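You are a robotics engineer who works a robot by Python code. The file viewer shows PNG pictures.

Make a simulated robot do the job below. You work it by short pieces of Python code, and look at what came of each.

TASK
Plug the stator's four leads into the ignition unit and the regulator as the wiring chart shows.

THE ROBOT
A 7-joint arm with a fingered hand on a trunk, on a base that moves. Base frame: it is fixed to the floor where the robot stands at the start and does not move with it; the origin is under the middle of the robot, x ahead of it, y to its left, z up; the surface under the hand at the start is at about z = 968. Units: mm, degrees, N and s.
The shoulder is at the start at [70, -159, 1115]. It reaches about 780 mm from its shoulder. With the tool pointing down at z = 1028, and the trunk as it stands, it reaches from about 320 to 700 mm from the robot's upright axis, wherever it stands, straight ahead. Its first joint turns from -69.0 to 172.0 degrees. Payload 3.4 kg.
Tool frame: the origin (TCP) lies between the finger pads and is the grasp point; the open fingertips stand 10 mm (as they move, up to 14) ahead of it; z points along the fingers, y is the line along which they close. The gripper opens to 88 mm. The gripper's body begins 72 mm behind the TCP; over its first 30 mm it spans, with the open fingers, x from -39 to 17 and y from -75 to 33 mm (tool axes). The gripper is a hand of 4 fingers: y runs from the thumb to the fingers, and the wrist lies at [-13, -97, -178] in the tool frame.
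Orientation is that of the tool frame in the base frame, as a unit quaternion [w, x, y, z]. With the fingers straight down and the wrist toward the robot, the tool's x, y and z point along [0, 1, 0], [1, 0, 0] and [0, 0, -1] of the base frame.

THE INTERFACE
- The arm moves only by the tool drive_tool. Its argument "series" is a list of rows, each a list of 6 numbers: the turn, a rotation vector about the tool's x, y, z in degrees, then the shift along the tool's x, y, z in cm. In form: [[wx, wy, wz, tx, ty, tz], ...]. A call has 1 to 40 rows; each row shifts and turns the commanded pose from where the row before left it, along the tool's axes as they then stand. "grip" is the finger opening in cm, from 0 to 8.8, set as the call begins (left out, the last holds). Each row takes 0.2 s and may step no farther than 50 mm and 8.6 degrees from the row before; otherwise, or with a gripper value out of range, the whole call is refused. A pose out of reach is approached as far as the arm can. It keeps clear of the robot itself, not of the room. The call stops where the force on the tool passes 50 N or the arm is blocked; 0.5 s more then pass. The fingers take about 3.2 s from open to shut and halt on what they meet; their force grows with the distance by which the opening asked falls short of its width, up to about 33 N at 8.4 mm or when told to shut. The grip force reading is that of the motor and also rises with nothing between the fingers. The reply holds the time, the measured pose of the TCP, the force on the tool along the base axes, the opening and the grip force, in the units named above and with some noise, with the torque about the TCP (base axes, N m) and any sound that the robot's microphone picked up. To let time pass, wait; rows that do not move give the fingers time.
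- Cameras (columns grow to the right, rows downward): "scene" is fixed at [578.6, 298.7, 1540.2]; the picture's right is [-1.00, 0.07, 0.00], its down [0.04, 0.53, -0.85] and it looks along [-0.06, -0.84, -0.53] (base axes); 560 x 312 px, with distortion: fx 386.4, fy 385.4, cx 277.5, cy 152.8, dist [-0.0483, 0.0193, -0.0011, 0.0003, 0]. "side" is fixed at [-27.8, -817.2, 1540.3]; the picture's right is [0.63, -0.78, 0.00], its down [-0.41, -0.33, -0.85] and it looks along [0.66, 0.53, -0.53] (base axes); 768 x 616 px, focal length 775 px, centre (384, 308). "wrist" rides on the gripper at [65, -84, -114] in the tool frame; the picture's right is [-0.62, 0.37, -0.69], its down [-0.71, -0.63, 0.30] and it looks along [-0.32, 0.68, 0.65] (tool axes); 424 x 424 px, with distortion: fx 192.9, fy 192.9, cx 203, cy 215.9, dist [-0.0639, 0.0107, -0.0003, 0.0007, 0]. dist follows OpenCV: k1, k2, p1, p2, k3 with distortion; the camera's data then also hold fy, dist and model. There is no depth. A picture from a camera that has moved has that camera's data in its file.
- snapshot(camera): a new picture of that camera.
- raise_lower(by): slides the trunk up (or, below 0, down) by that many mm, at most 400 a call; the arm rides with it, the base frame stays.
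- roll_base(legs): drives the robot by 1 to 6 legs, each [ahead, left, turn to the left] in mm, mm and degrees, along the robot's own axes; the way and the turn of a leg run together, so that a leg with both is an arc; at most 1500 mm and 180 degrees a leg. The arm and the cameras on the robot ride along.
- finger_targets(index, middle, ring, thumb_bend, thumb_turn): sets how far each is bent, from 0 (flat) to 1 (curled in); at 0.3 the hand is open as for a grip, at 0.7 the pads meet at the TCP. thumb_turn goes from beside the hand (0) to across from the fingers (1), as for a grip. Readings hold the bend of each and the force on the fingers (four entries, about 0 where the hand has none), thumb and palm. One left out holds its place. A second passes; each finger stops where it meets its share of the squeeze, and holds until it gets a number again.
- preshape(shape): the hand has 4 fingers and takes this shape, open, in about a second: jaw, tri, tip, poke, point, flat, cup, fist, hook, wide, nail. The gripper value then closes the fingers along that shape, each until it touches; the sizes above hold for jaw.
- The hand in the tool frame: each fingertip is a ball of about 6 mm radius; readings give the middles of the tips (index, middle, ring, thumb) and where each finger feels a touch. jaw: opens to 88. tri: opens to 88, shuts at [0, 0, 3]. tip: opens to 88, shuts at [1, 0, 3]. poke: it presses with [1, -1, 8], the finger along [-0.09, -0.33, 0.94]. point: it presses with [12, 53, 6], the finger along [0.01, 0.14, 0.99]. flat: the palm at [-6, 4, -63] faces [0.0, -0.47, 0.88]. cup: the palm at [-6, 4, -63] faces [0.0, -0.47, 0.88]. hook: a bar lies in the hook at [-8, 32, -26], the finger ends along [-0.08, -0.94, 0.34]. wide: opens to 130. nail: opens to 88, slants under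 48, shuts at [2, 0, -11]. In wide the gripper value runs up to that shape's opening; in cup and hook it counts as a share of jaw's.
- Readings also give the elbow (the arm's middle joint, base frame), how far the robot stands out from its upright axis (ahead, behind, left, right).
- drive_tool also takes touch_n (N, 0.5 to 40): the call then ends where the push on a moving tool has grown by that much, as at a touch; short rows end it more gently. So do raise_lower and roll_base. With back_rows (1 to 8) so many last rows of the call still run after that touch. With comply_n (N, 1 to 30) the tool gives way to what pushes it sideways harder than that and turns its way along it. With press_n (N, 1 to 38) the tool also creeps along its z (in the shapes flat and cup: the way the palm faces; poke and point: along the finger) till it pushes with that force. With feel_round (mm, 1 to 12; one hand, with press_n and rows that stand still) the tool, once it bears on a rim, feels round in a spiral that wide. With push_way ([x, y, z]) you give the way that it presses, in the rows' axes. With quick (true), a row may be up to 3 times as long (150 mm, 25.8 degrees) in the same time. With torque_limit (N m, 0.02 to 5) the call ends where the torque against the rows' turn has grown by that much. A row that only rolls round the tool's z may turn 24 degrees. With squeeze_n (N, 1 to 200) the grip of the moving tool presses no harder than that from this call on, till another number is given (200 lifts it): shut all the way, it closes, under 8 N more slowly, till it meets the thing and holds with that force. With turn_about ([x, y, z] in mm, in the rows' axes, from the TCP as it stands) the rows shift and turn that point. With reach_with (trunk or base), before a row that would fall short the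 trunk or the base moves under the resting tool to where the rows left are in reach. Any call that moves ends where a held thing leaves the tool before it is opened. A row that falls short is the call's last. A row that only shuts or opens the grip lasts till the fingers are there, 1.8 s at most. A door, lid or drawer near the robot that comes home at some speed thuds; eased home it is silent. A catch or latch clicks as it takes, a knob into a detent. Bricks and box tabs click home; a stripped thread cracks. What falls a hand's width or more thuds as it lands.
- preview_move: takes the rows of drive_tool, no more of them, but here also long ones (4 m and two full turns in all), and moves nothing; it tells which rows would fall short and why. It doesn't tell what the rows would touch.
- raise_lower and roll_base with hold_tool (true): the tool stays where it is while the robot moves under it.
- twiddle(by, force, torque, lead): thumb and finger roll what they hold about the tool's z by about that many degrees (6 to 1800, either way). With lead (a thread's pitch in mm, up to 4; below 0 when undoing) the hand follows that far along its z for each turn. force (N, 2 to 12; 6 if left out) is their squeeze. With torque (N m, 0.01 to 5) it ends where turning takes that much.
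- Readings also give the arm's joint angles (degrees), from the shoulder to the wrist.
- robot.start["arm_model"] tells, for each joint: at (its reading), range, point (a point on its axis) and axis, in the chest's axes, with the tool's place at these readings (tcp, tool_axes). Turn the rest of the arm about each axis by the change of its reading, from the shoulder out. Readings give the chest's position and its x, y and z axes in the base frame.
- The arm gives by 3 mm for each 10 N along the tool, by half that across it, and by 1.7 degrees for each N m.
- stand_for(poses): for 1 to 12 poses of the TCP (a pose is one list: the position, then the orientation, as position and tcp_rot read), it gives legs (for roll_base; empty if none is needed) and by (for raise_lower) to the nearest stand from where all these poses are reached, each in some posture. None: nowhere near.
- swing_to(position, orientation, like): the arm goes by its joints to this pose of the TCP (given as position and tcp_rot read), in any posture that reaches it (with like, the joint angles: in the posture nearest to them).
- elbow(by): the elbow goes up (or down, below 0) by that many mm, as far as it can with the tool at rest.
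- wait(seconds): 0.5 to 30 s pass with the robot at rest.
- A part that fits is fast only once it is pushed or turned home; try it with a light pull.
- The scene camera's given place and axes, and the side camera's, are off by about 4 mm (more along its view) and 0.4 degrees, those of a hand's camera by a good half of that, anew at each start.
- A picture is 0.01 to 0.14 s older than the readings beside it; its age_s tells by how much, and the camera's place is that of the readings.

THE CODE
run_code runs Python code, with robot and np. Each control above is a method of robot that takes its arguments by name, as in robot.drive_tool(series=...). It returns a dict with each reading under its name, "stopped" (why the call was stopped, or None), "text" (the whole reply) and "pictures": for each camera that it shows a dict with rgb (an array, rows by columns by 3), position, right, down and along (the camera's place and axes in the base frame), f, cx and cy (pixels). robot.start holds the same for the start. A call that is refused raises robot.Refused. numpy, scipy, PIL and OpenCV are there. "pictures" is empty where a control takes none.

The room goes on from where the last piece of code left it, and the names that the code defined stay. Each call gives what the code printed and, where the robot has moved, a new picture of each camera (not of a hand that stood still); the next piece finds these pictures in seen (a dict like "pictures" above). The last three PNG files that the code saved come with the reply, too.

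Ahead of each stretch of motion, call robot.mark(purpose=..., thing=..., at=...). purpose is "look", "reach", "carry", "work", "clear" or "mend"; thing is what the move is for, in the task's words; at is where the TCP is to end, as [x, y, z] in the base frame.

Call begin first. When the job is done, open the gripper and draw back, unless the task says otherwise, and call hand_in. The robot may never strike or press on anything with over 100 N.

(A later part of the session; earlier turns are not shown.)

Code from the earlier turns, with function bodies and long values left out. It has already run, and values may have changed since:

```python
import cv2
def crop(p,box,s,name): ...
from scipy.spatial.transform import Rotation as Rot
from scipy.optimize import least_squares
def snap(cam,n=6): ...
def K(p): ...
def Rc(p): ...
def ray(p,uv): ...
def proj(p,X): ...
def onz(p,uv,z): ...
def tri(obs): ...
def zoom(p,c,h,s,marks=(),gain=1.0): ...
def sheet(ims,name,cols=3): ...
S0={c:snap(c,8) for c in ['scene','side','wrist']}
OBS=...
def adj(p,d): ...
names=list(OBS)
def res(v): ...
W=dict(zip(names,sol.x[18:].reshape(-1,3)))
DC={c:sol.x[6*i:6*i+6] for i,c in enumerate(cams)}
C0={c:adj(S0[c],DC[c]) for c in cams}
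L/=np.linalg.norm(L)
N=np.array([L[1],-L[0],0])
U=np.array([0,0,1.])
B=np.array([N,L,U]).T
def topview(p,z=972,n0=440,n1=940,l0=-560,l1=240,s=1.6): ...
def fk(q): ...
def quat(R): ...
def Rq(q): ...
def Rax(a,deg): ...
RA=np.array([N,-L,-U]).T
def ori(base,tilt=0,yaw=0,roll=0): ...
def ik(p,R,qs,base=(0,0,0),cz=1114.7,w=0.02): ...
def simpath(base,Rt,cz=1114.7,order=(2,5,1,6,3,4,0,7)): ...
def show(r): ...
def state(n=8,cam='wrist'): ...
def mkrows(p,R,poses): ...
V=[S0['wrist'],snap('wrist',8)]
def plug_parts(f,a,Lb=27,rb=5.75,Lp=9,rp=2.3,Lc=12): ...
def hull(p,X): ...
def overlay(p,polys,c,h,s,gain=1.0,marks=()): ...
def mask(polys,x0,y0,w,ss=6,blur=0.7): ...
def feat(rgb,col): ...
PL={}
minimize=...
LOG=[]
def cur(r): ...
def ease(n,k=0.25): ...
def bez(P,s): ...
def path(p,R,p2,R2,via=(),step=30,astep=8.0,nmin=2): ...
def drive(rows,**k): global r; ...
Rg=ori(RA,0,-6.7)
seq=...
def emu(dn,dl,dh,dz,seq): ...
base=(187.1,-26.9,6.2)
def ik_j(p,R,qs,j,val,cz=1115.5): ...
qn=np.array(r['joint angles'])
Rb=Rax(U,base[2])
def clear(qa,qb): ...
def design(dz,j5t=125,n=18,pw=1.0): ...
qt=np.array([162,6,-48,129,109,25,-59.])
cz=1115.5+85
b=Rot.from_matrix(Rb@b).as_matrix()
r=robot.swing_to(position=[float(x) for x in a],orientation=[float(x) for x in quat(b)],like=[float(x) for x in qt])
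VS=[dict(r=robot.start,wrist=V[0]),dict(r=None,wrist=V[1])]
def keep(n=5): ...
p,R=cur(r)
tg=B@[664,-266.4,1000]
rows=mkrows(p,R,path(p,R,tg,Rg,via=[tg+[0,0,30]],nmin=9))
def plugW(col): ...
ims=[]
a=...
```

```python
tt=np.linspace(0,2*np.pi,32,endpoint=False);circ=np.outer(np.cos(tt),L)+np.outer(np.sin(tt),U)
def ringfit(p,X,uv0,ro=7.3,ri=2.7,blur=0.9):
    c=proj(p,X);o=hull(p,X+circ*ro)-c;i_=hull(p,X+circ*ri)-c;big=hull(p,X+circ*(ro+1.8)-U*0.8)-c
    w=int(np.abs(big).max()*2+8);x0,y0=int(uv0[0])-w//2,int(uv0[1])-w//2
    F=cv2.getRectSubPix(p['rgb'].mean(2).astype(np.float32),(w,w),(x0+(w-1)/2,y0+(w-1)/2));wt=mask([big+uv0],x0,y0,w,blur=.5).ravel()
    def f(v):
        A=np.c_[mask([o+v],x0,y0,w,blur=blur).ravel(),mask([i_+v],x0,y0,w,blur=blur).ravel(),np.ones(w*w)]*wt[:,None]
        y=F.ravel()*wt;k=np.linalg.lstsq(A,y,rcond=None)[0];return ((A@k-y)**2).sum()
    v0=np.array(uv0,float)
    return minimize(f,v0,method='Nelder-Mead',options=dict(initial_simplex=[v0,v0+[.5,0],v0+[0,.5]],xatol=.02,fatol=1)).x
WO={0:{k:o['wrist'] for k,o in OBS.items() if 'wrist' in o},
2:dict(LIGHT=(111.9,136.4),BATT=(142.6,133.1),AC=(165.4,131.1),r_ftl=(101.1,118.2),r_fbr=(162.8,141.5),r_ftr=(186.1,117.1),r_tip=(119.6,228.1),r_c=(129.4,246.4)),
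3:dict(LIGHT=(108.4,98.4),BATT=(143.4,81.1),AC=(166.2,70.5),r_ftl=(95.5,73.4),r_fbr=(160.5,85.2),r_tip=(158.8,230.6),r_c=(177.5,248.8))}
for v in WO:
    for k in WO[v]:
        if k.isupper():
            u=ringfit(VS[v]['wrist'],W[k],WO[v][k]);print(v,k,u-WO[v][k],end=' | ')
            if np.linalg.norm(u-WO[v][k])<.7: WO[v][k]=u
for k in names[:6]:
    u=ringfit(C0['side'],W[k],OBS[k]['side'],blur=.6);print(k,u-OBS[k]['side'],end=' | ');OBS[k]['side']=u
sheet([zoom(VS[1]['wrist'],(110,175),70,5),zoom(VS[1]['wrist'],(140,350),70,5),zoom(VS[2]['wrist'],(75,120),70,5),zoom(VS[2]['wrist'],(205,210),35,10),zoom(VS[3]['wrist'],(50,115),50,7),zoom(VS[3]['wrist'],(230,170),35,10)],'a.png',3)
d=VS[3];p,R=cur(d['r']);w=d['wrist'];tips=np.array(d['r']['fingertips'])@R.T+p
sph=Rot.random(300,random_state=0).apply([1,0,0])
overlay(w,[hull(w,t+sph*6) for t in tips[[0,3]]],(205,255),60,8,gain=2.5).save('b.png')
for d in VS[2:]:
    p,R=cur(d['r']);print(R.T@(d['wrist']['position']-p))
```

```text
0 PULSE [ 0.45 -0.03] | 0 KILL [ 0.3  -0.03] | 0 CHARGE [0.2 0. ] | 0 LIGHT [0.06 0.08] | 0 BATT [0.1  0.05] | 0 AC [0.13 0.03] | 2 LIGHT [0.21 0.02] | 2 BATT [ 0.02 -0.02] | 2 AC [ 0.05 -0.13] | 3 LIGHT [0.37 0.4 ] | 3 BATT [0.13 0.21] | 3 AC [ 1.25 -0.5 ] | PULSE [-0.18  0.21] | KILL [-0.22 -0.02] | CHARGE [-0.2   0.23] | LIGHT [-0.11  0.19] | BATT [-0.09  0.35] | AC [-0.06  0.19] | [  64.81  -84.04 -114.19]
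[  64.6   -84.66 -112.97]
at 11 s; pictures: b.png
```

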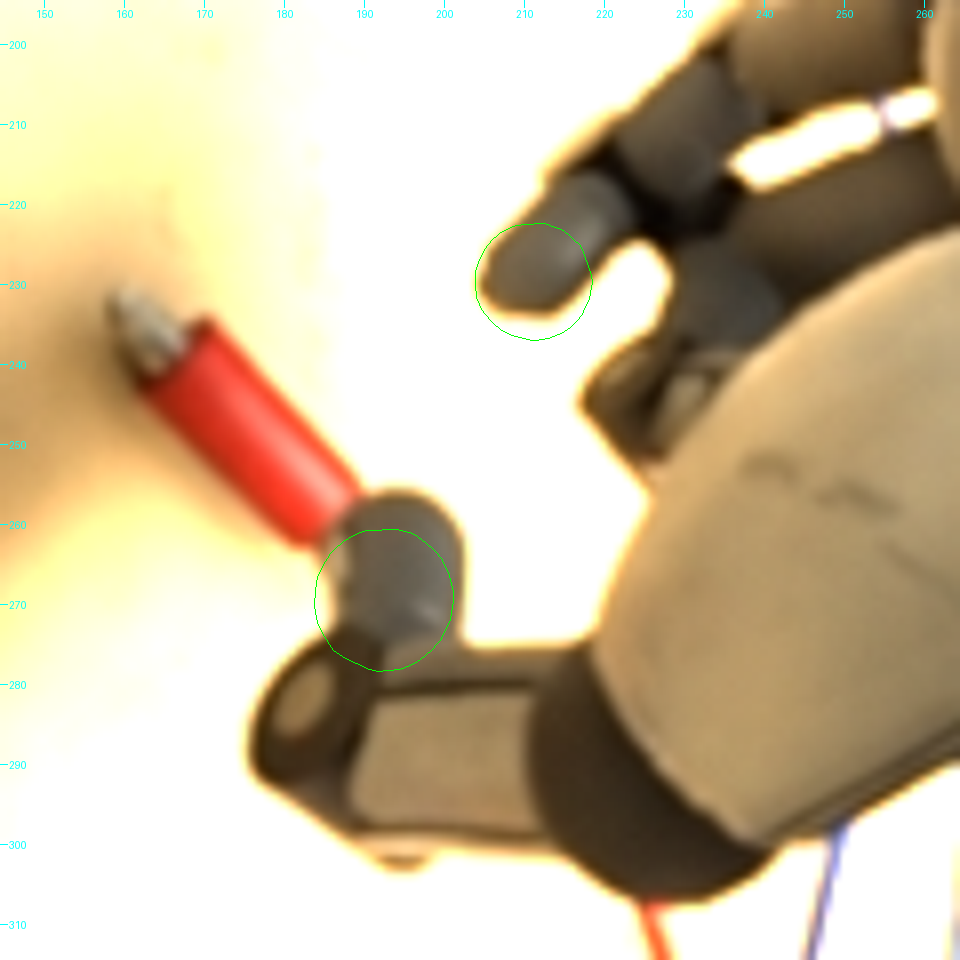

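View /workdir/runs/start0/a.png

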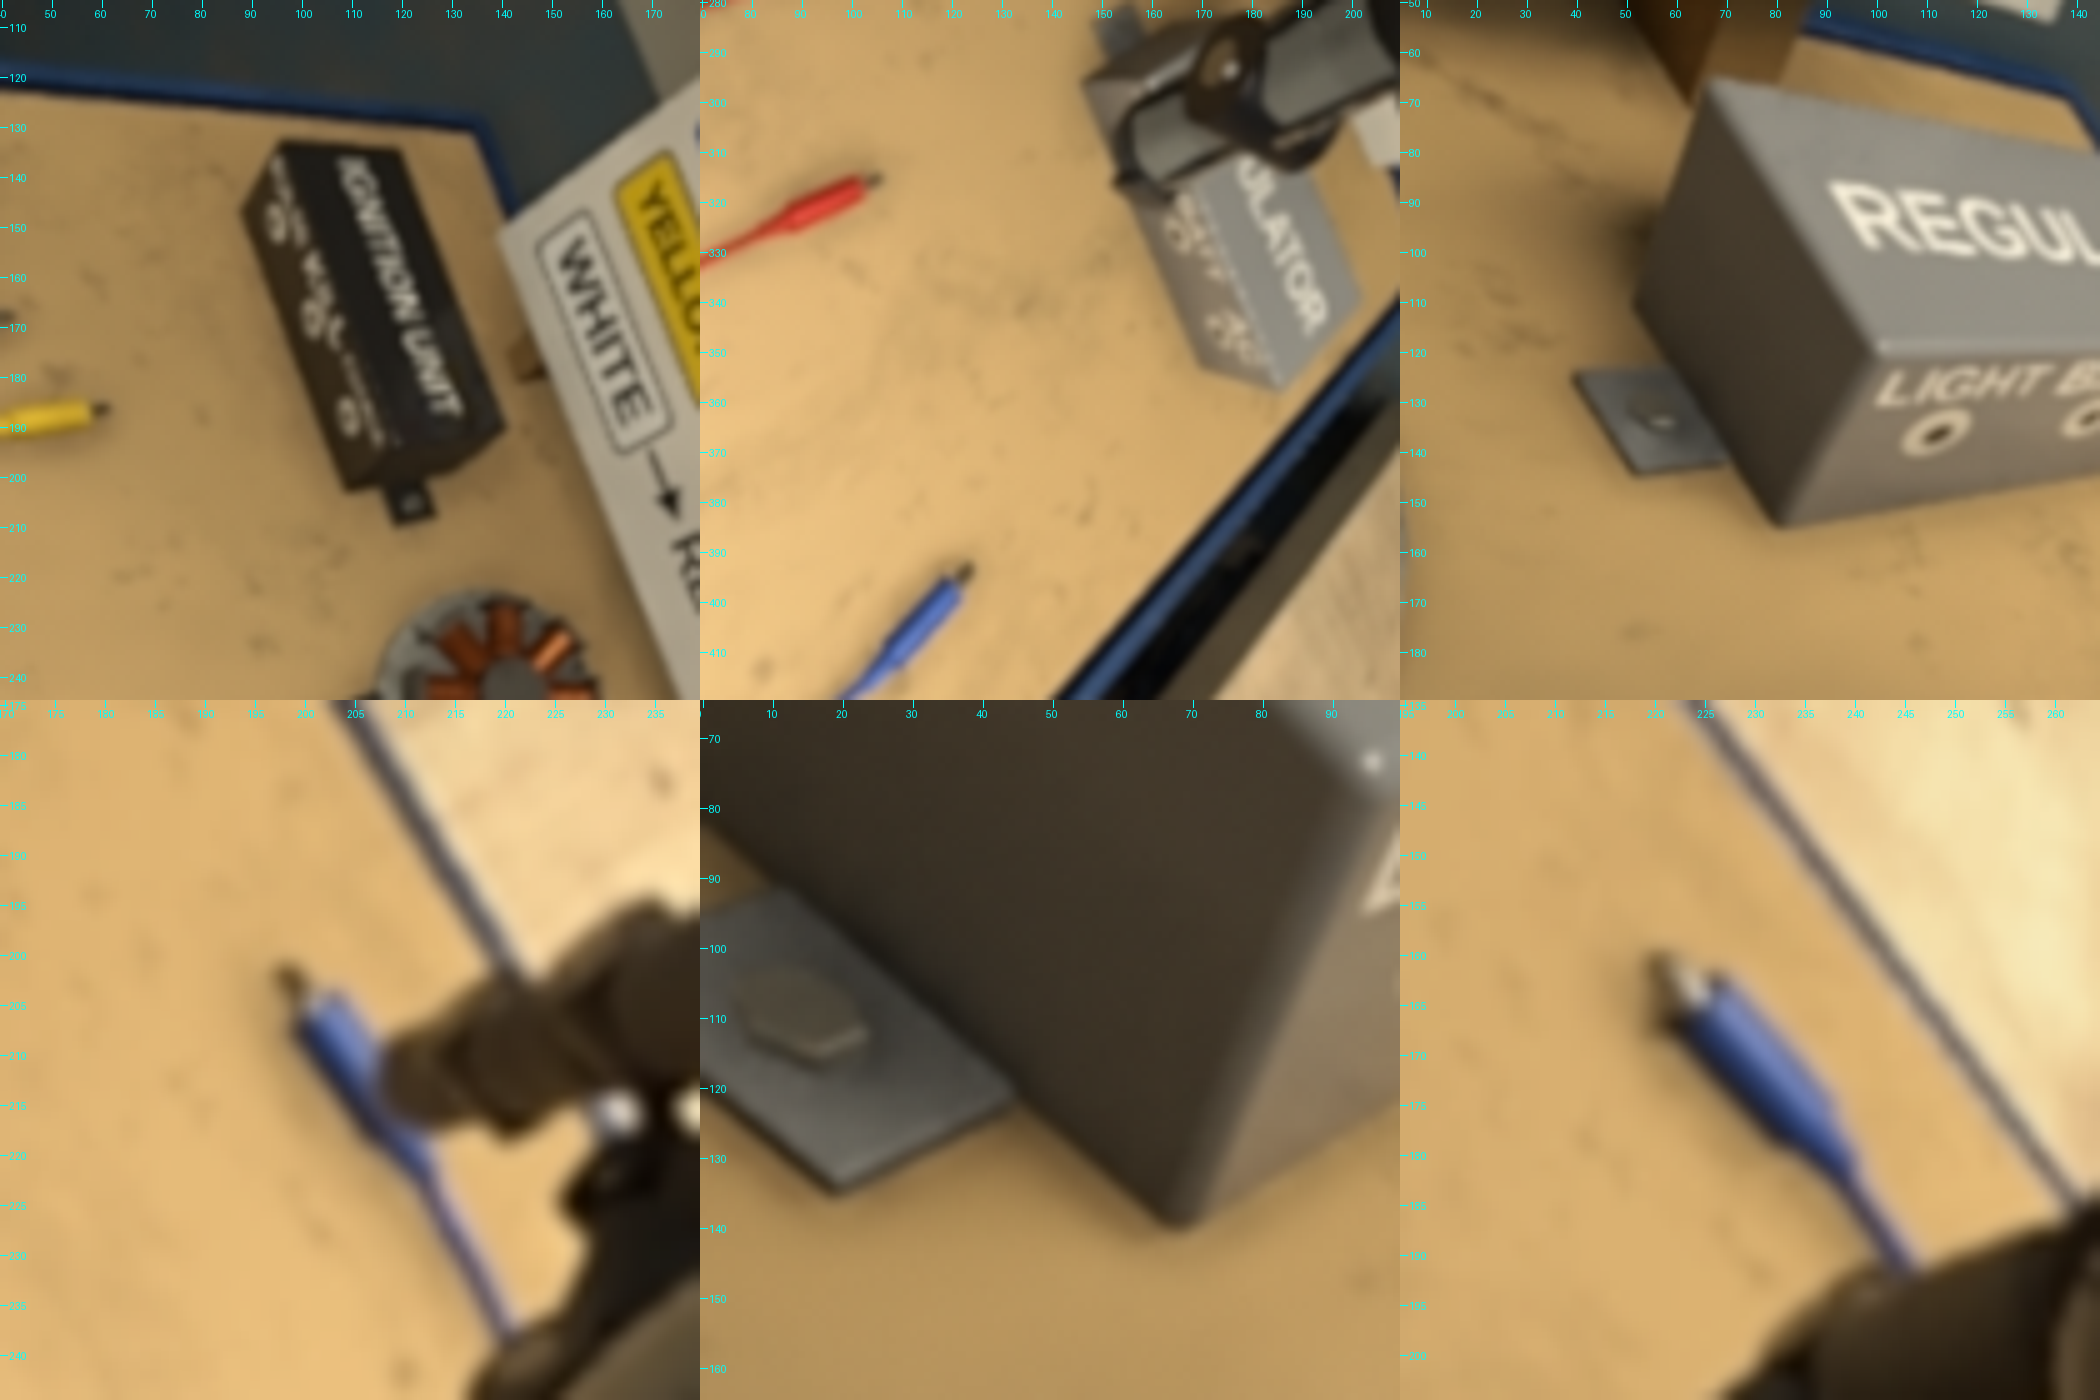

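```python
WO[1]=dict(PULSE=(94.5,149.3),KILL=(101.7,168.3),CHARGE=(108.9,187.9),i_fbl=(87.3,146.5),i_fbr=(108.5,203.1),i_btr=(141.1,190.5),y_tip=(61.7,186.3),r_tip=(106.1,315.1),r_c=(94.9,320.1),b_tip=(123.9,392.5),b_c=(113.9,403.1),r_fbl=(145.7,296.1),r_fbr=(169.7,353.1),r_ftr=(185.9,358.1))
WO[2].update(r_fbl=(80.7,155.3),r_btl=(65.9,64.5),b_tip=(197.7,200.8))
WO[3].update(r_fbl=(67.9,140.9),b_tip=(219.8,159.8),b_c=(230.5,170.5));WO[3].pop('AC')
# nominal camera mount from readings
def mount():
    ts=[];Rs=[]
    for rr in [robot.start]+LOG:
        if 'wrist' in rr['pictures']:
            p_,R_=cur(rr);w=rr['pictures']['wrist'];ts.append(R_.T@(w['position']-p_));Rs.append(R_.T@Rc(w))
    for d in VS[2:3]:
        p_,R_=cur(d['r']);w=d['wrist'];ts.append(R_.T@(w['position']-p_));Rs.append(R_.T@Rc(w))
    return np.mean(ts,0),Rot.from_matrix(Rs).mean().as_matrix()
TM,RM=mount();print(TM)
def toolpose(w):
    R_=Rc(w)@RM.T;return w['position']-R_@TM,R_
def camfrom(w,e,m):
    p_,R_=toolpose(w);p_=p_+B@e[:3];R_=Rot.from_rotvec(B@np.radians(e[3:])).as_matrix()@R_
    q=dict(w);q['position']=p_+R_@(TM+m[:3]);q['right'],q['down'],q['along']=(R_@Rot.from_rotvec(np.radians(m[3:])).as_matrix()@RM).T;return q
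def bundle():
    global W,DC,C0,MO,EV
    vs=sorted(WO);nv=len(vs);tp=[toolpose(VS[v]['wrist']) for v in vs]
    Kk=np.array([[np.exp(-.5*(np.linalg.norm(a[0]-b[0])/350)**2-.5*(Rot.from_matrix(a[1].T@b[1]).magnitude()/1.2)**2) for a in tp] for b in tp])
    Wp=np.linalg.inv(np.linalg.cholesky(9+9*Kk+0.15*np.eye(nv)));Wr=np.linalg.inv(np.linalg.cholesky(.1+.1*Kk+0.02*np.eye(nv)))
    def f(v,pr=False):
        C={c:adj(S0[c],v[6*i:6*i+6]) for i,c in enumerate(['side','scene'])};m=v[12:18];E=v[18:18+6*nv].reshape(nv,6);X=v[18+6*nv:].reshape(-1,3);D=dict(zip(names,X));o=[]
        def add(c,ob,tag):
            ks=list(ob);P_=np.array([D[k] for k in ks]);e=proj(c,P_).reshape(-1,2)-np.array([ob[k] for k in ks]);sc=c['f']/np.linalg.norm(P_-c['position'],axis=1)
            sg=np.array([.15 if k.isupper() else np.hypot(.35,s*(.3 if k[-2:] in('_c','ip') else .9)) for k,s in zip(ks,sc)])
            if tag in('scene',1): sg=np.hypot(sg,.15)
            o.append((e/sg[:,None]).ravel())
            if pr: print(tag,'rms',np.sqrt((e**2).mean()).round(2),'max',ks[np.abs(e).max(1).argmax()],np.abs(e).max().round(2))
        for c in C: add(C[c],{k:OBS[k][c] for k in names if c in OBS[k]},c)
        for i,vv in enumerate(vs): add(camfrom(VS[vv]['wrist'],E[i],m),WO[vv],vv)
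        zs=X[:6,2];o.append((zs-zs.mean())/.1);zs=np.array([D[k][2] for k in names if k.endswith('_c')]);o.append((zs-973.4)/.25)
        o.append(np.array([D[k][2]-968.3 for k in names if k[2:4]=='fb'])/1.)
        o.append((X[:6]@N-(X[:6]@N).mean())/.15)
        o+= [v[0:3]/4,v[3:6]/.4,v[6:9]/4,v[9:12]/.4,m[:3]/1.6,m[3:]/.2,(Wp@E[:,:3]).ravel(),(Wr@E[:,3:]).ravel()]
        return np.concatenate(o)
    s=least_squares(f,np.r_[DC['side'],DC['scene'],np.zeros(6+6*nv),np.array([W[k] for k in names]).ravel()],ftol=1e-4)
    v=s.x;f(v,True);DC={'side':v[:6],'scene':v[6:12]};C0={c:adj(S0[c],DC[c]) for c in DC};MO=v[12:18];EV=dict(zip(vs,v[18:18+6*nv].reshape(nv,6)));W=dict(zip(names,v[18+6*nv:].reshape(-1,3)))
    print('cost',s.cost,DC,'mount',MO)
    for k in EV: print(k,EV[k])
bundle()
for k in W: print(k,W[k]@B)
print(toolpose(VS[3]['wrist'])[0]@B)
```

```text
[  65.4   -84.61 -114.47]
side rms 0.24 max r_ftr 0.62
scene rms 0.16 max r_ftl 0.58
0 rms 0.18 max r_tip 0.47
1 rms 0.19 max r_c 0.49
2 rms 0.26 max r_ftl 0.69
3 rms 0.32 max r_fbr 0.68
cost 21.95258461775549 {'side': array([-1.67, -0.96, -0.81,  0.04,  0.13, -0.23]), 'scene': array([ 0.49,  2.8 , -3.09, -0.11,  0.18,  0.13])} mount [-0.37 -0.75  1.2   0.09 -0.17  0.05]
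0 [ 1.31 -2.5  -5.75 -0.35  0.06 -0.02]
1 [ 1.36 -2.04 -6.59 -0.3   0.13 -0.13]
2 [ 1.32  0.29 -7.89 -0.19  0.29 -0.18]
3 [ 1.65  0.33 -7.81 -0.02  0.26 -0.19]
PULSE [ 783.52   70.49 1000.94]
KILL [ 783.53   22.68 1000.92]
CHARGE [ 783.49  -25.47 1000.94]
LIGHT [ 783.44 -309.71 1000.94]
BATT [ 783.54 -357.79 1000.93]
AC [ 783.54 -405.82 1000.92]
i_fbl [784.5   96.54 968.61]
i_fbr [784.95 -50.76 968.15]
i_ftr [ 784.68  -51.48 1027.98]
i_btr [ 842.46  -51.92 1027.03]
r_fbl [ 785.02 -284.36  968.37]
r_fbr [ 784.94 -431.67  968.49]
r_ftr [ 785.56 -431.74 1028.04]
r_ftl [ 785.31 -284.72 1028.17]
r_btl [ 842.35 -283.21 1028.6 ]
w_tip [680.13  45.53 972.74]
y_tip [701.92   1.79 973.32]
r_tip [ 693.06 -272.19  972.72]
b_tip [ 668.62 -419.61  972.96]
w_c [659.26  44.78 973.38]
y_c [680.43   0.54 973.43]
r_c [ 670.94 -269.26  973.42]
b_c [ 646.55 -421.41  973.38]
[ 664.87 -267.87  999.9 ]
at 11 s; pictures: none, as the robot has not moved
```

```python
def now(): return toolpose(robot.snapshot(camera='wrist')['pictures']['wrist'])
Z=[0.]*6
def go(nlz,R2,via=(),step=30,nmin=2,extra=0,**k):
    p,R=now();rows=mkrows(p,R,path(p,R,B@np.array(nlz,float),R2,[B@np.array(v,float) for v in via],step=step,nmin=nmin))
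    return drive(rows+[Z]*extra,**k)
def where():
    p,R=now();print('pose',p@B,np.degrees(Rot.from_matrix(R@RA.T).as_rotvec())@B)
def mark(pu,th,nlz): robot.mark(purpose=pu,thing=th,at=[round(float(x),1) for x in B@np.array(nlz,float)])
Rg=ori(RA,0.25,-6.9)
mark('reach','red lead',[663.4,-269.4,971.5])
go([663.4,-269.4,976],Rg,step=7);where()
drive([Z]*6,press_n=3);where();print(r['text'])
w=snap('wrist');zoom(w,(200,250),60,8,gain=2.2).save('a.png')
```

```text
stop: None | t 12.1 | nlz [ 665.   -269.36  975.4 ] | F [-0.26 -0.42 -0.2 ] | w 24.6 0.1 | q [143.5, 18.6, -40.5, 112.9, 128.4, 33.3, -52.7]
pose [ 663.38 -269.8   974.  ] [-0.01 -0.04 -6.89]
stop: None | t 13.5 | nlz [ 664.23 -268.48  970.1 ] | F [-0.26 -0.42  0.9 ] | w 24.4 0.0 | q [142.5, 18.9, -40.2, 112.7, 128.1, 32.7, -51.8]
pose [ 662.56 -267.75  969.9 ] [ 0.02 -0.08 -6.94]
time_s: 13.5
position: [522.3, -490.4, 970.1]
tcp_rot: [0.0, 0.97, -0.242, 0.002]
force: [-0.4, -0.3, 0.9]
mean force: [0.06, -0.23, 0.09]
torque: [-0.06, -0.01, 0.0]
gripper_width: 24.4
finger_force: 0.0
shape: nail
bend: [0.7, 0.93, 0.95, 0.5, 1.0]
finger forces: [0.7, 0.0, 0.1, 0.0, 0.2, 0.0]
fingertips: [[1.6, 18.9, -11.4], [-7.1, -2.7, -39.9], [-20.2, -6.5, -46.7], [0.3, -19.8, -10.5]]
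touch: [[5.7, 14.7, -4.7], -, -, -]
joint angles: [142.5, 18.9, -40.2, 112.7, 128.1, 32.7, -51.8]
elbow: [456.7, -261.7, 1390.5]
joints allow a turn about the tool's z of: [140.0, -190.0]
trunk travel left (down, up): [-822.0, 18.0]
robot x, y, heading: [180.8, -29.7, 6.1]
stands out: [417.0, 253.0, 252.0, 547.0]
chest position: [183.9, -26.0, 1199.5]
chest axes: [[0.9941, 0.1082, -0.0003], [-0.1082, 0.9941, 0.0015], [0.0005, -0.0015, 1.0]]
at 14 s; pictures: scene, wrist, side, a.png
```

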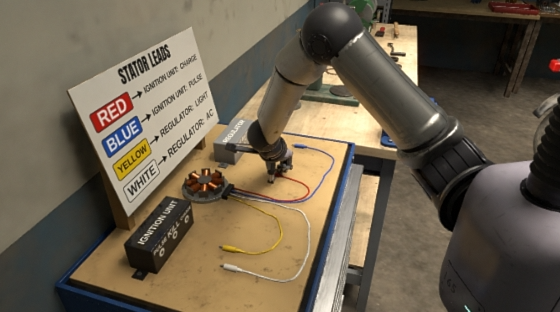

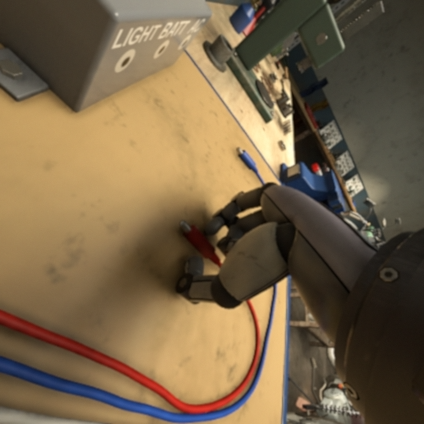

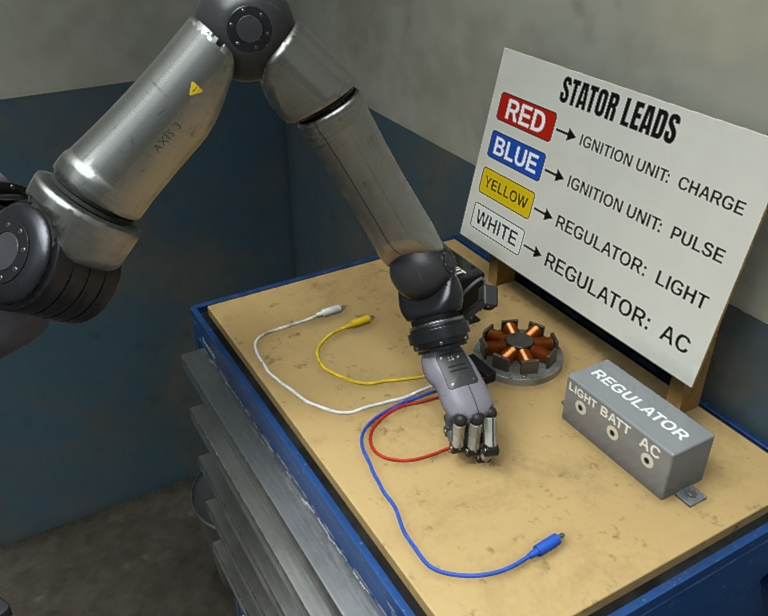

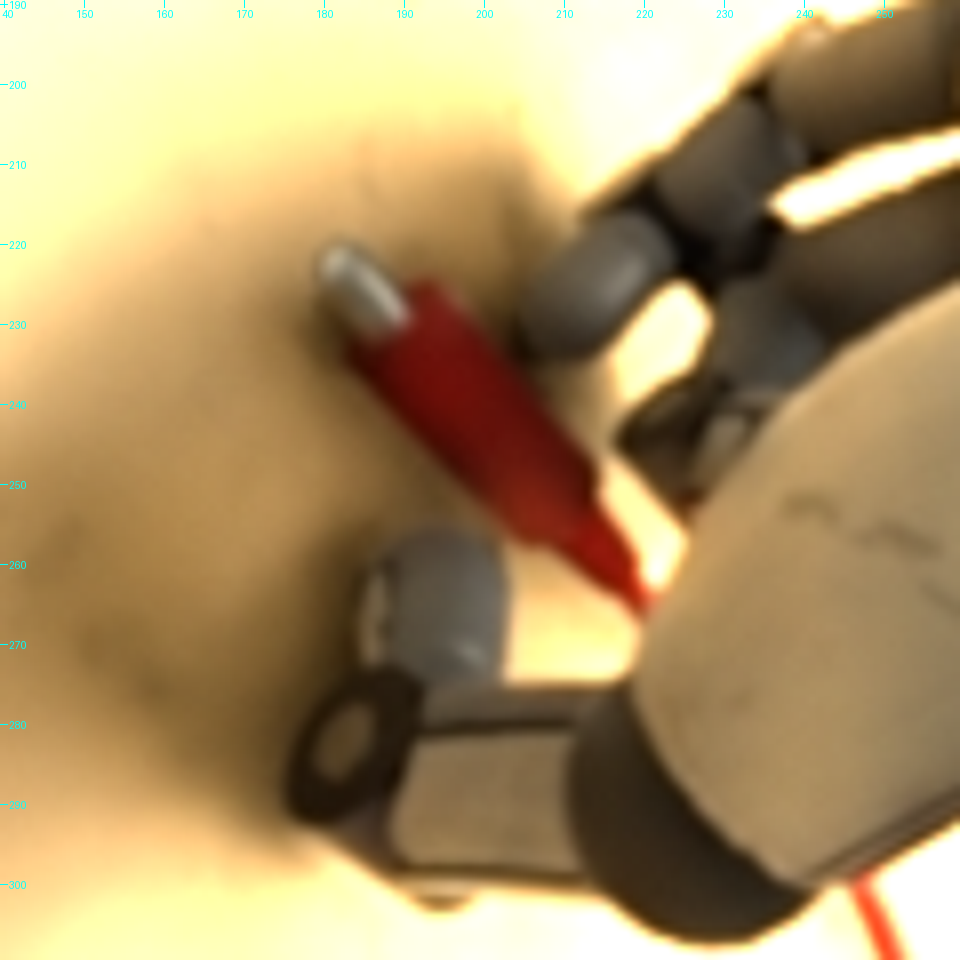

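```python
keep()
drive([Z]*4,press_n=3);print(r['finger forces'],r['touch'])
drive([Z]*8,grip=0,squeeze_n=5,press_n=3);where()
for k in ['fingertips','finger forces','touch','bend']: print(k,r.get(k))
w=snap('wrist');zoom(w,(200,250),60,8,gain=2.2).save('a.png')
```

```text
stop: None | t 14.5 | nlz [ 663.44 -268.36  972.3 ] | F [-0.67 -0.48  3.  ] | w 23.2 0.0 | q [142.4, 18.9, -40.3, 112.7, 128.0, 32.7, -51.7]
[2.7, 0.1, 0.0, 0.1, 0.0, 0.1] [[5.4, 14.6, -4.1], None, None, None]
stop: None | t 17.3 | nlz [ 663.52 -267.47  970.5 ] | F [-0.77 -0.51  2.  ] | w 6.8 4.8 | q [142.4, 19.0, -40.2, 112.6, 127.8, 32.7, -51.6]
pose [ 662.32 -268.11  969.52] [-0.04 -0.14 -6.95]
fingertips [[2.7, 7.1, -11.8], [-7.2, -2.8, -48.3], [-20.0, -5.5, -53.2], [2.2, -11.1, -11.4]]
finger forces [7.1, 0.0, 0.1, 0.0, 4.3, 0.0]
touch [[3.6, 6.4, -9.3], None, None, [3.2, -7.7, -11.1]]
bend [0.75, 1.0, 1.0, 0.5, 1.0]
at 17 s; pictures: scene, wrist, side, a.png
```

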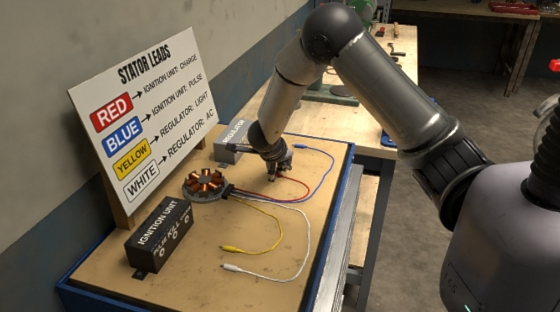

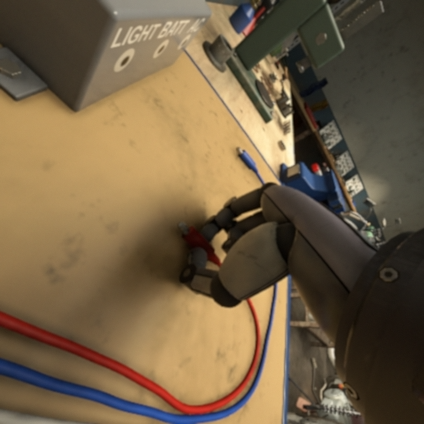

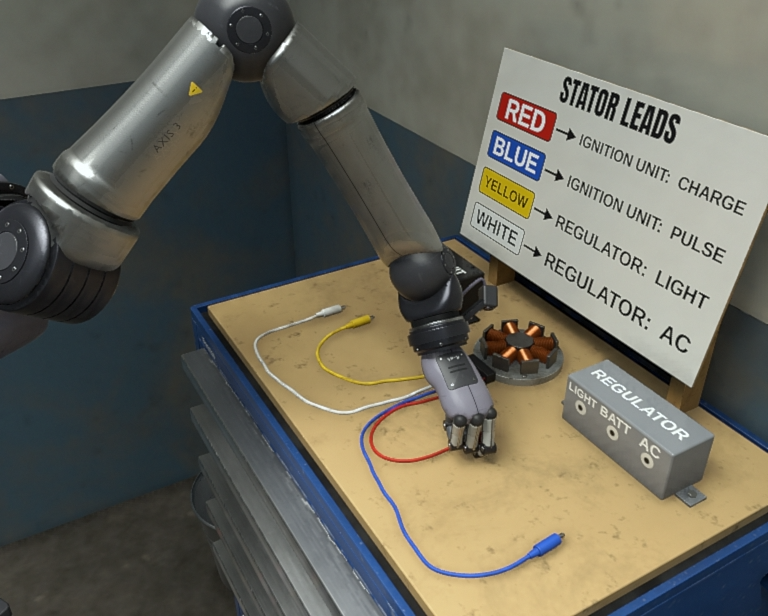

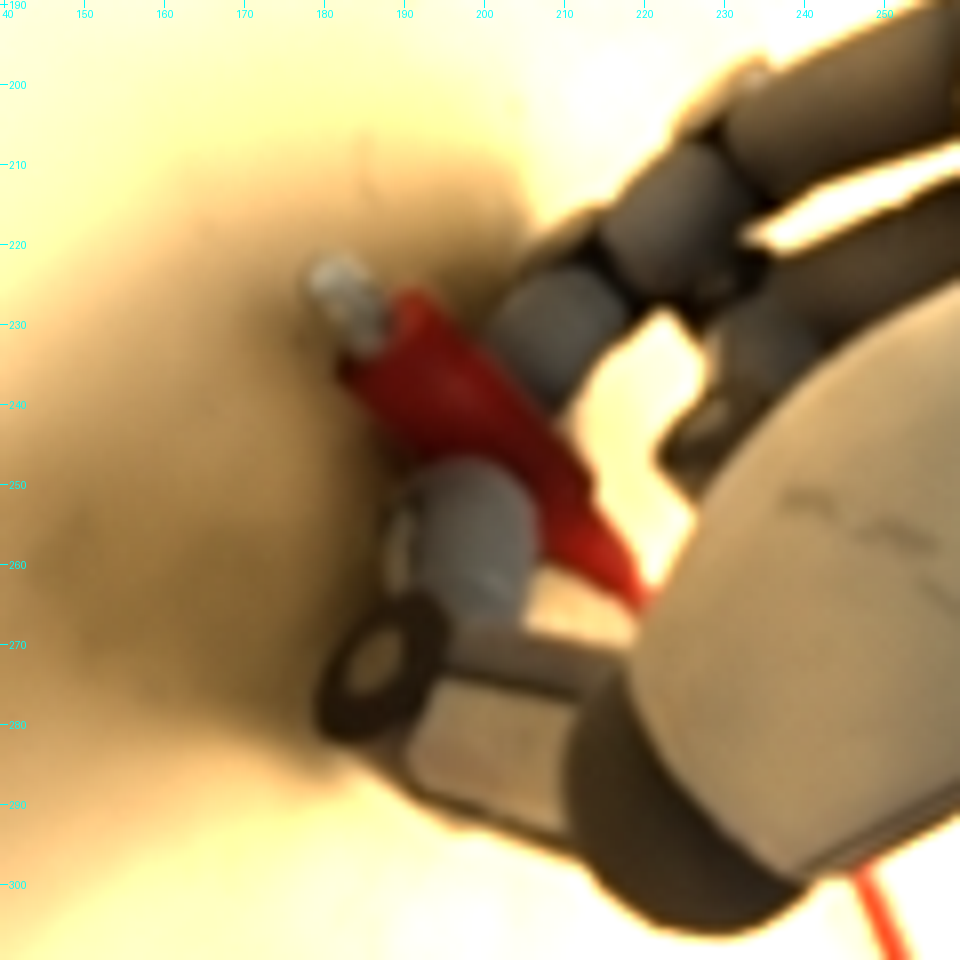

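```python
def fing():
    print({k:r.get(k) for k in ['fingertips','finger forces','touch']}, r.get('sound',''))
mark('carry','red lead',[690,-25,1000])
drive([Z]*2+[[0,0,0,0,0,-0.4]]+[[0,0,0,0,0,-0.8]]*3,grip=0,squeeze_n=14);where();fing()
d=keep();zoom(d['wrist'],(200,250),60,8,gain=2.2).save('a.png');zoom(d['side'],(470,420),50,8,gain=1.3).save('b.png')
```

```text
stop: None | t 19.0 | nlz [ 664.52 -267.84  997.  ] | F [ 0.35 -0.08 -0.4 ] | w 5.2 14.4 | q [147.9, 18.1, -40.8, 113.5, 128.3, 36.6, -54.6]
pose [ 663.85 -267.59  996.39] [ 0.02 -0.09 -6.88]
{'fingertips': [[3.0, 6.9, -10.7], [-7.4, -1.8, -49.1], [-20.9, -3.9, -54.0], [2.6, -11.3, -11.6]], 'finger forces': [12.8, 0.0, 0.0, 0.1, 12.7, 0.0], 'touch': [[2.9, 2.7, -10.6], None, None, [3.3, -8.3, -11.1]]}
at 19 s; pictures: scene, wrist, side, a.png, b.png
```

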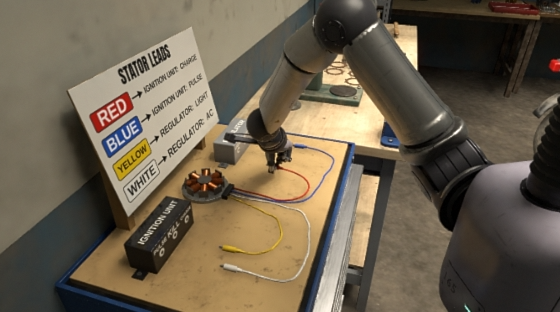

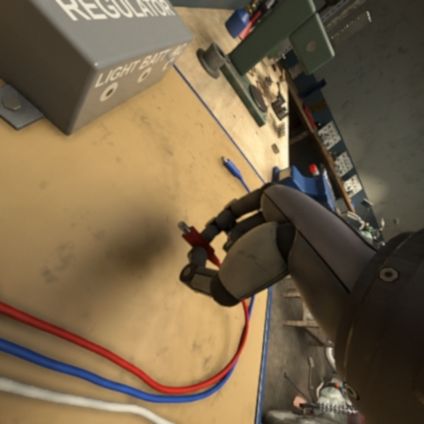

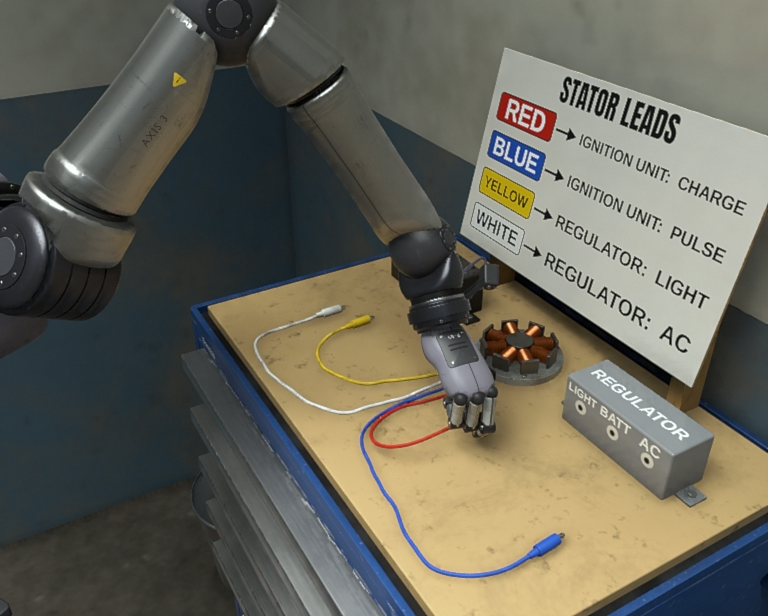

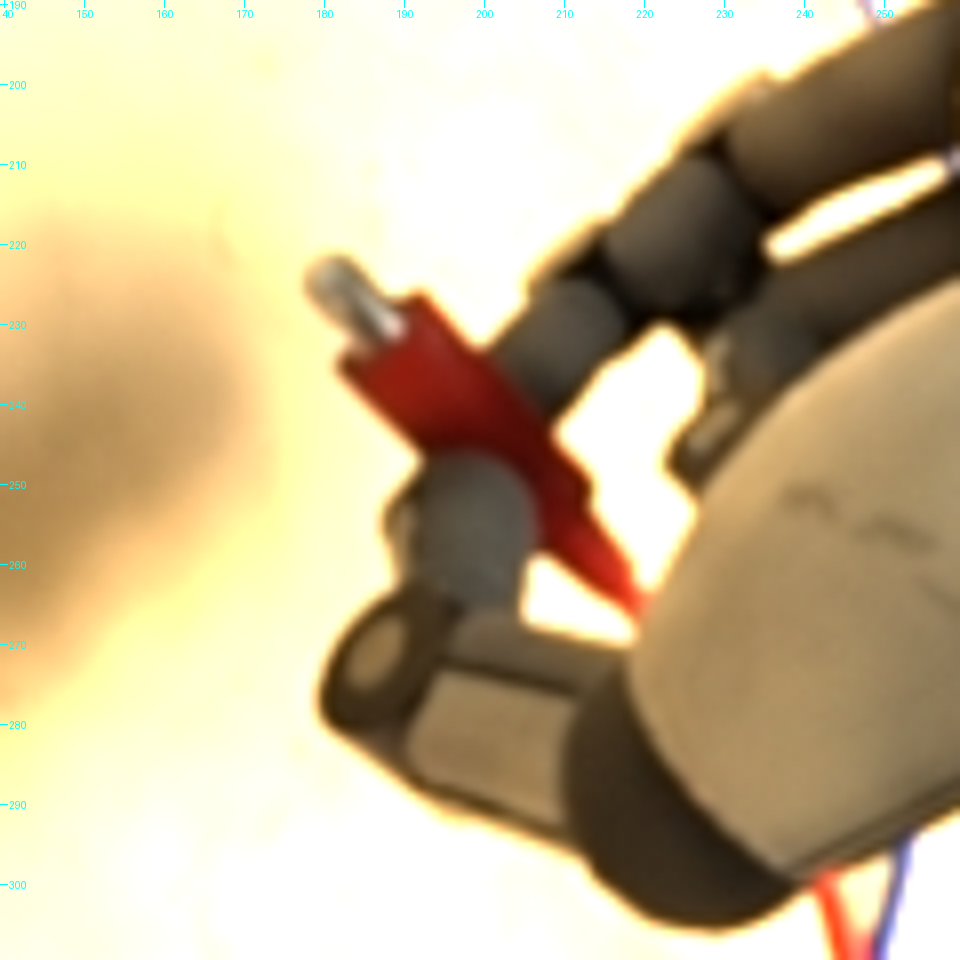

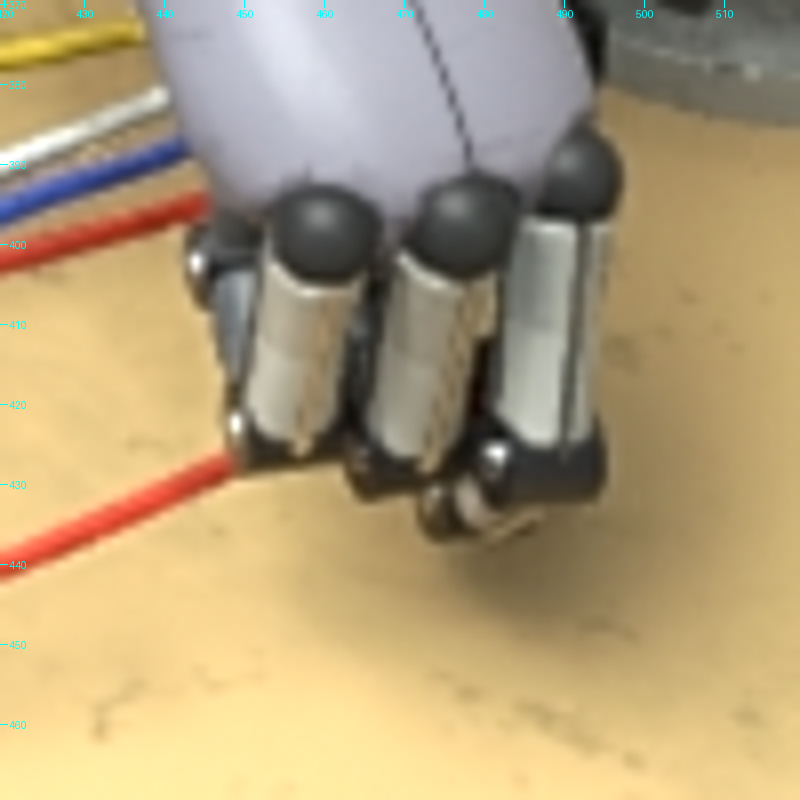

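```python
mark('carry','red lead',[665,-27,1000])
go([665,-27,1000],RA,via=[[625,-250,1085],[600,-40,1075]],step=22);where();fing()
d=keep();zoom(d['wrist'],(200,250),60,8,gain=2.2).save('a.png');zoom(d['side'],(390,320),70,6,gain=1.3).save('b.png')
w=camfrom(d['wrist'],EV[3],MO)
zoom(w,(110,100),100,5,proj(w,[W[k] for k in names if k not in('w_tip','w_c')]),gain=1.3).save('c.png');print(len(VS)-1)
```

```text
stop: None | t 22.9 | nlz [ 665.48  -29.05 1000.2 ] | F [-0.28 -0.11  0.4 ] | w 5.2 14.0 | q [144.7, -1.6, -7.6, 113.3, 143.6, 52.9, -40.4]
pose [664.89 -29.27 999.49] [ 0.1   0.   -0.35]
{'fingertips': [[3.0, 6.9, -10.7], [-7.4, -1.8, -49.1], [-20.9, -3.9, -54.0], [2.6, -11.3, -11.6]], 'finger forces': [12.9, 0.0, 0.0, 0.0, 12.9, 0.0], 'touch': [[2.6, 3.1, -10.8], None, None, [3.7, -7.6, -11.0]]} 
6
at 25 s; pictures: scene, wrist, side, a.png, b.png, c.png
```

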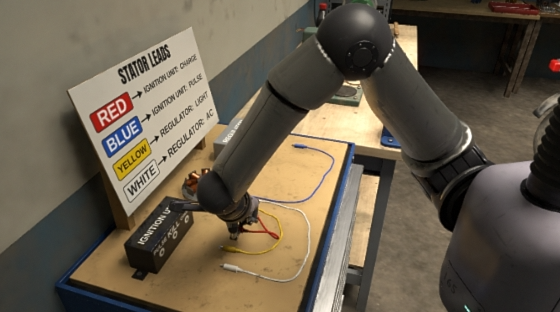

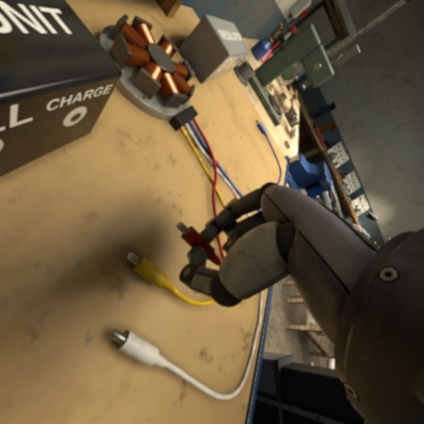

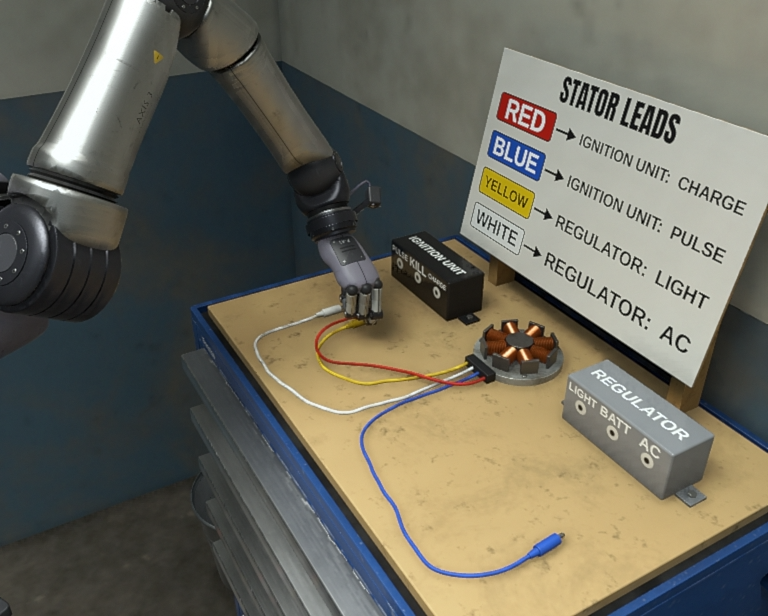

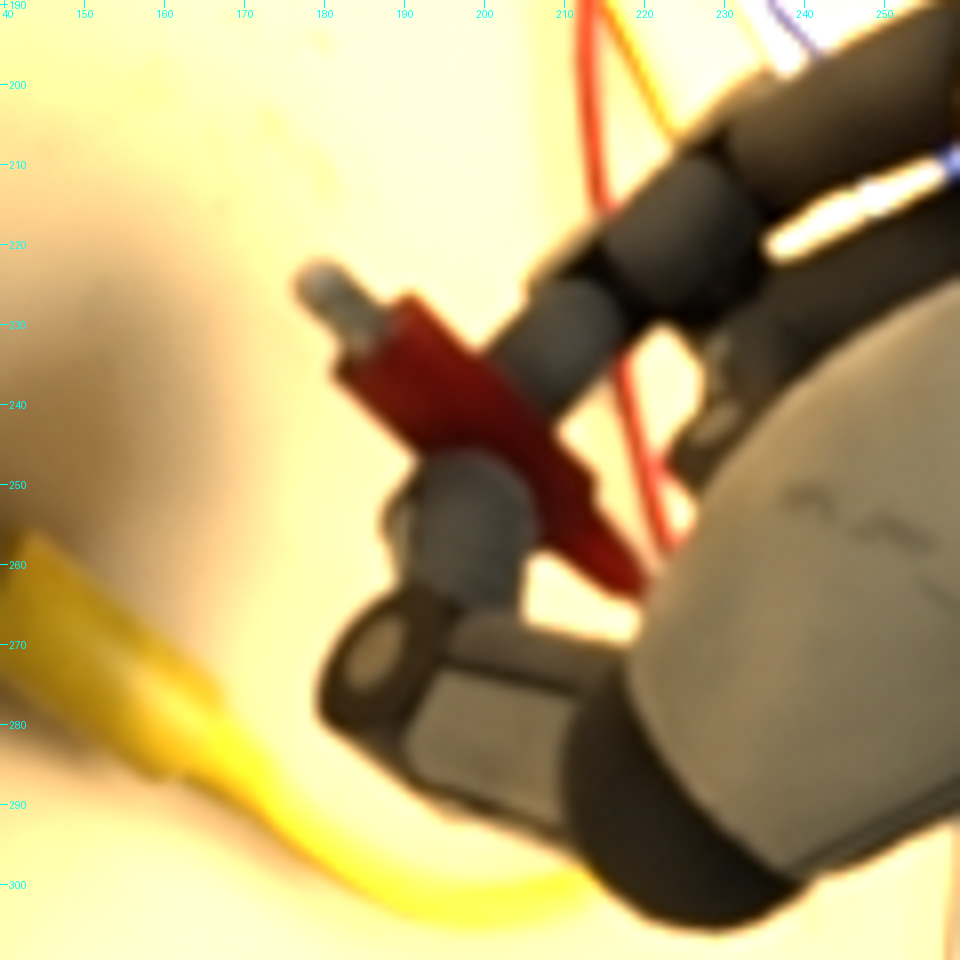

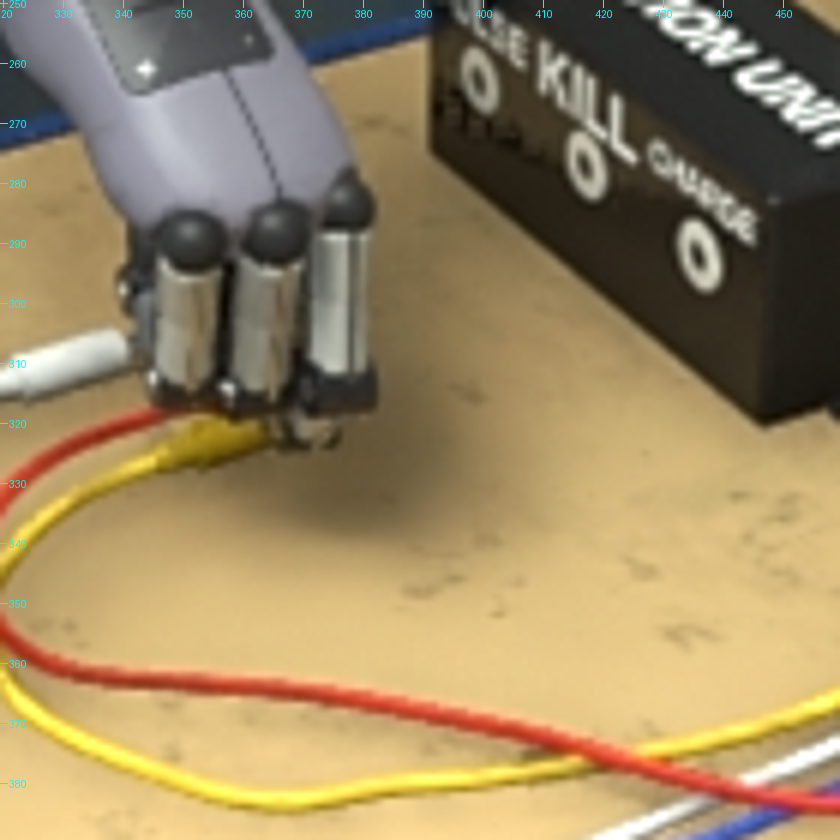

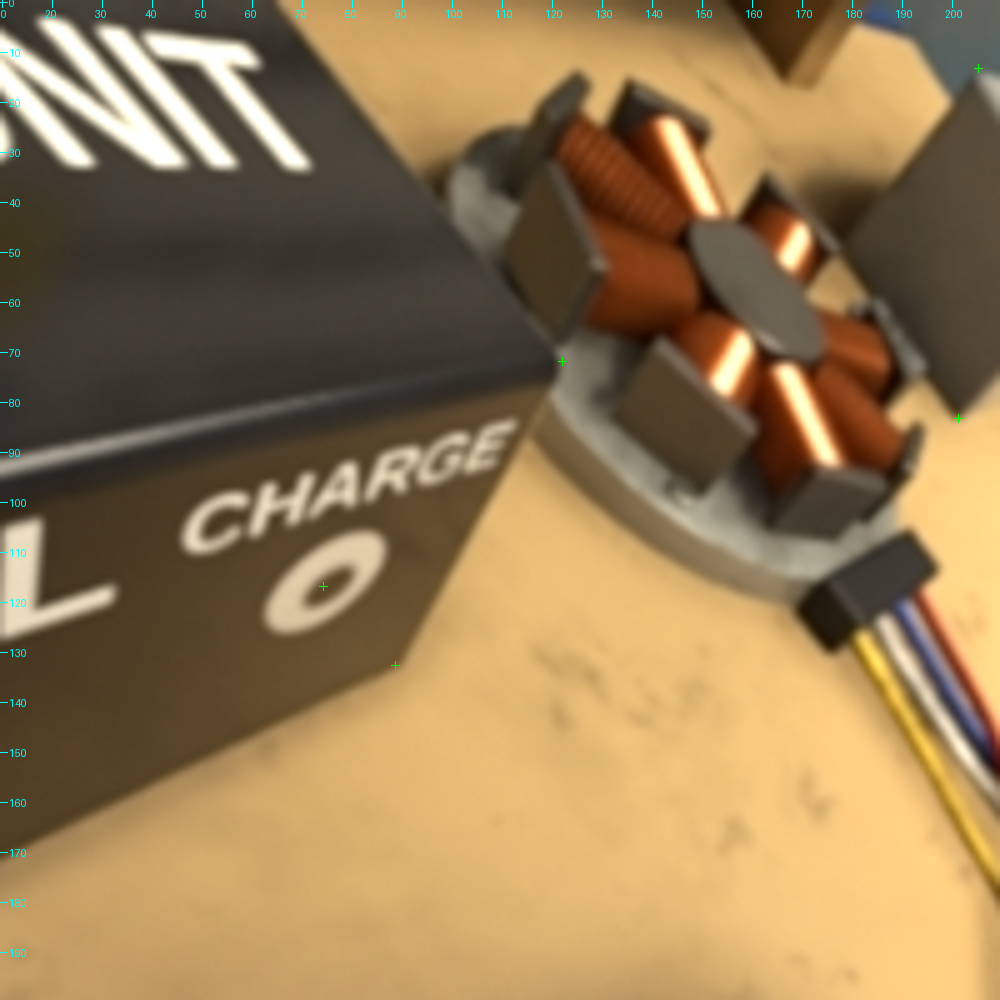

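```python
WO[6]=dict(CHARGE=ringfit(w,W['CHARGE'],(74.6,116)),i_fbr=(89,133),r_fbl=(201.3,83.3),r_btl=(205.4,13.3))
print(WO[6])
def toolcam():
    q=dict(VS[-1]['wrist']);q['position']=TM+MO[:3];q['right'],q['down'],q['along']=(Rot.from_rotvec(np.radians(MO[3:])).as_matrix()@RM).T;return q
def inhand(ball,front,rear=None,mid=(3,-2.2,-11.2),yaw0=0,ys=1.5):
    tc=toolcam()
    def mod(v):
        a=np.array([1,np.tan(np.radians(v[3])),np.tan(np.radians(v[4]))]);a/=np.linalg.norm(a);return np.array([mid[0],v[1],v[2]])+a*v[0],a
    def f(v):
        fr,a=mod(v);o=[(proj(tc,fr+a*6.6)-ball)/.3,(proj(tc,fr)-front)/.3]
        if rear is not None:
            A_,B_=proj(tc,fr),proj(tc,fr-a*30);t=(B_-A_)/np.linalg.norm(B_-A_);e=np.array(rear)-A_;o.append([(t[0]*e[1]-t[1]*e[0])/.3])
        return np.concatenate(o+[[(v[1]-mid[1])/.5,(v[2]-mid[2])/.7,(v[3]-yaw0)/ys,v[4]/6]])
    s=least_squares(f,[17,mid[1],mid[2],0,0]);fr,a=mod(s.x);print('fit',s.x,'ball',fr+a*6.6,'cost',round(s.cost,1));return fr,a
def z8(X,Y): return np.array([140+X/8-.5,190+Y/8-.5])
inhand(z8(345,265),z8(391,319),z8(566,511),mid=(3,0,-10.5))
inhand(z8(335,284),z8(378,327),z8(640,608))
fr,ax=inhand(z8(324,287),z8(370,331),z8(640,590),yaw0=-1)
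tc=toolcam()
ims=[overlay(tc,[hull(tc,x) for x in plug_parts(fr,ax,26,5.25,9,2.5)],(198,243),30,10,gain=2)]
for c in 'ywb': ims.append(zoom(w,proj(w,W[c+'_c']),30+10*(c=='w'),10-2*(c=='w'),proj(w,[W[c+'_c'],W[c+'_tip']])))
sheet(ims,'a.png',2)
```

```text
{'CHARGE': array([ 75.17, 116.39]), 'i_fbr': (89, 133), 'r_fbl': (201.3, 83.3), 'r_btl': (205.4, 13.3)}
fit [ 15.81   0.12 -10.75   0.2   -1.18] ball [ 25.4    0.2  -11.21] cost 0.4
fit [ 16.2   -2.   -11.25  -0.62  -0.92] ball [ 25.8   -2.24 -11.62] cost 4.2
fit [ 16.42  -1.95 -11.38  -1.61   2.21] ball [ 25.99  -2.59 -10.5 ] cost 2.5
at 25 s; pictures: a.png
```

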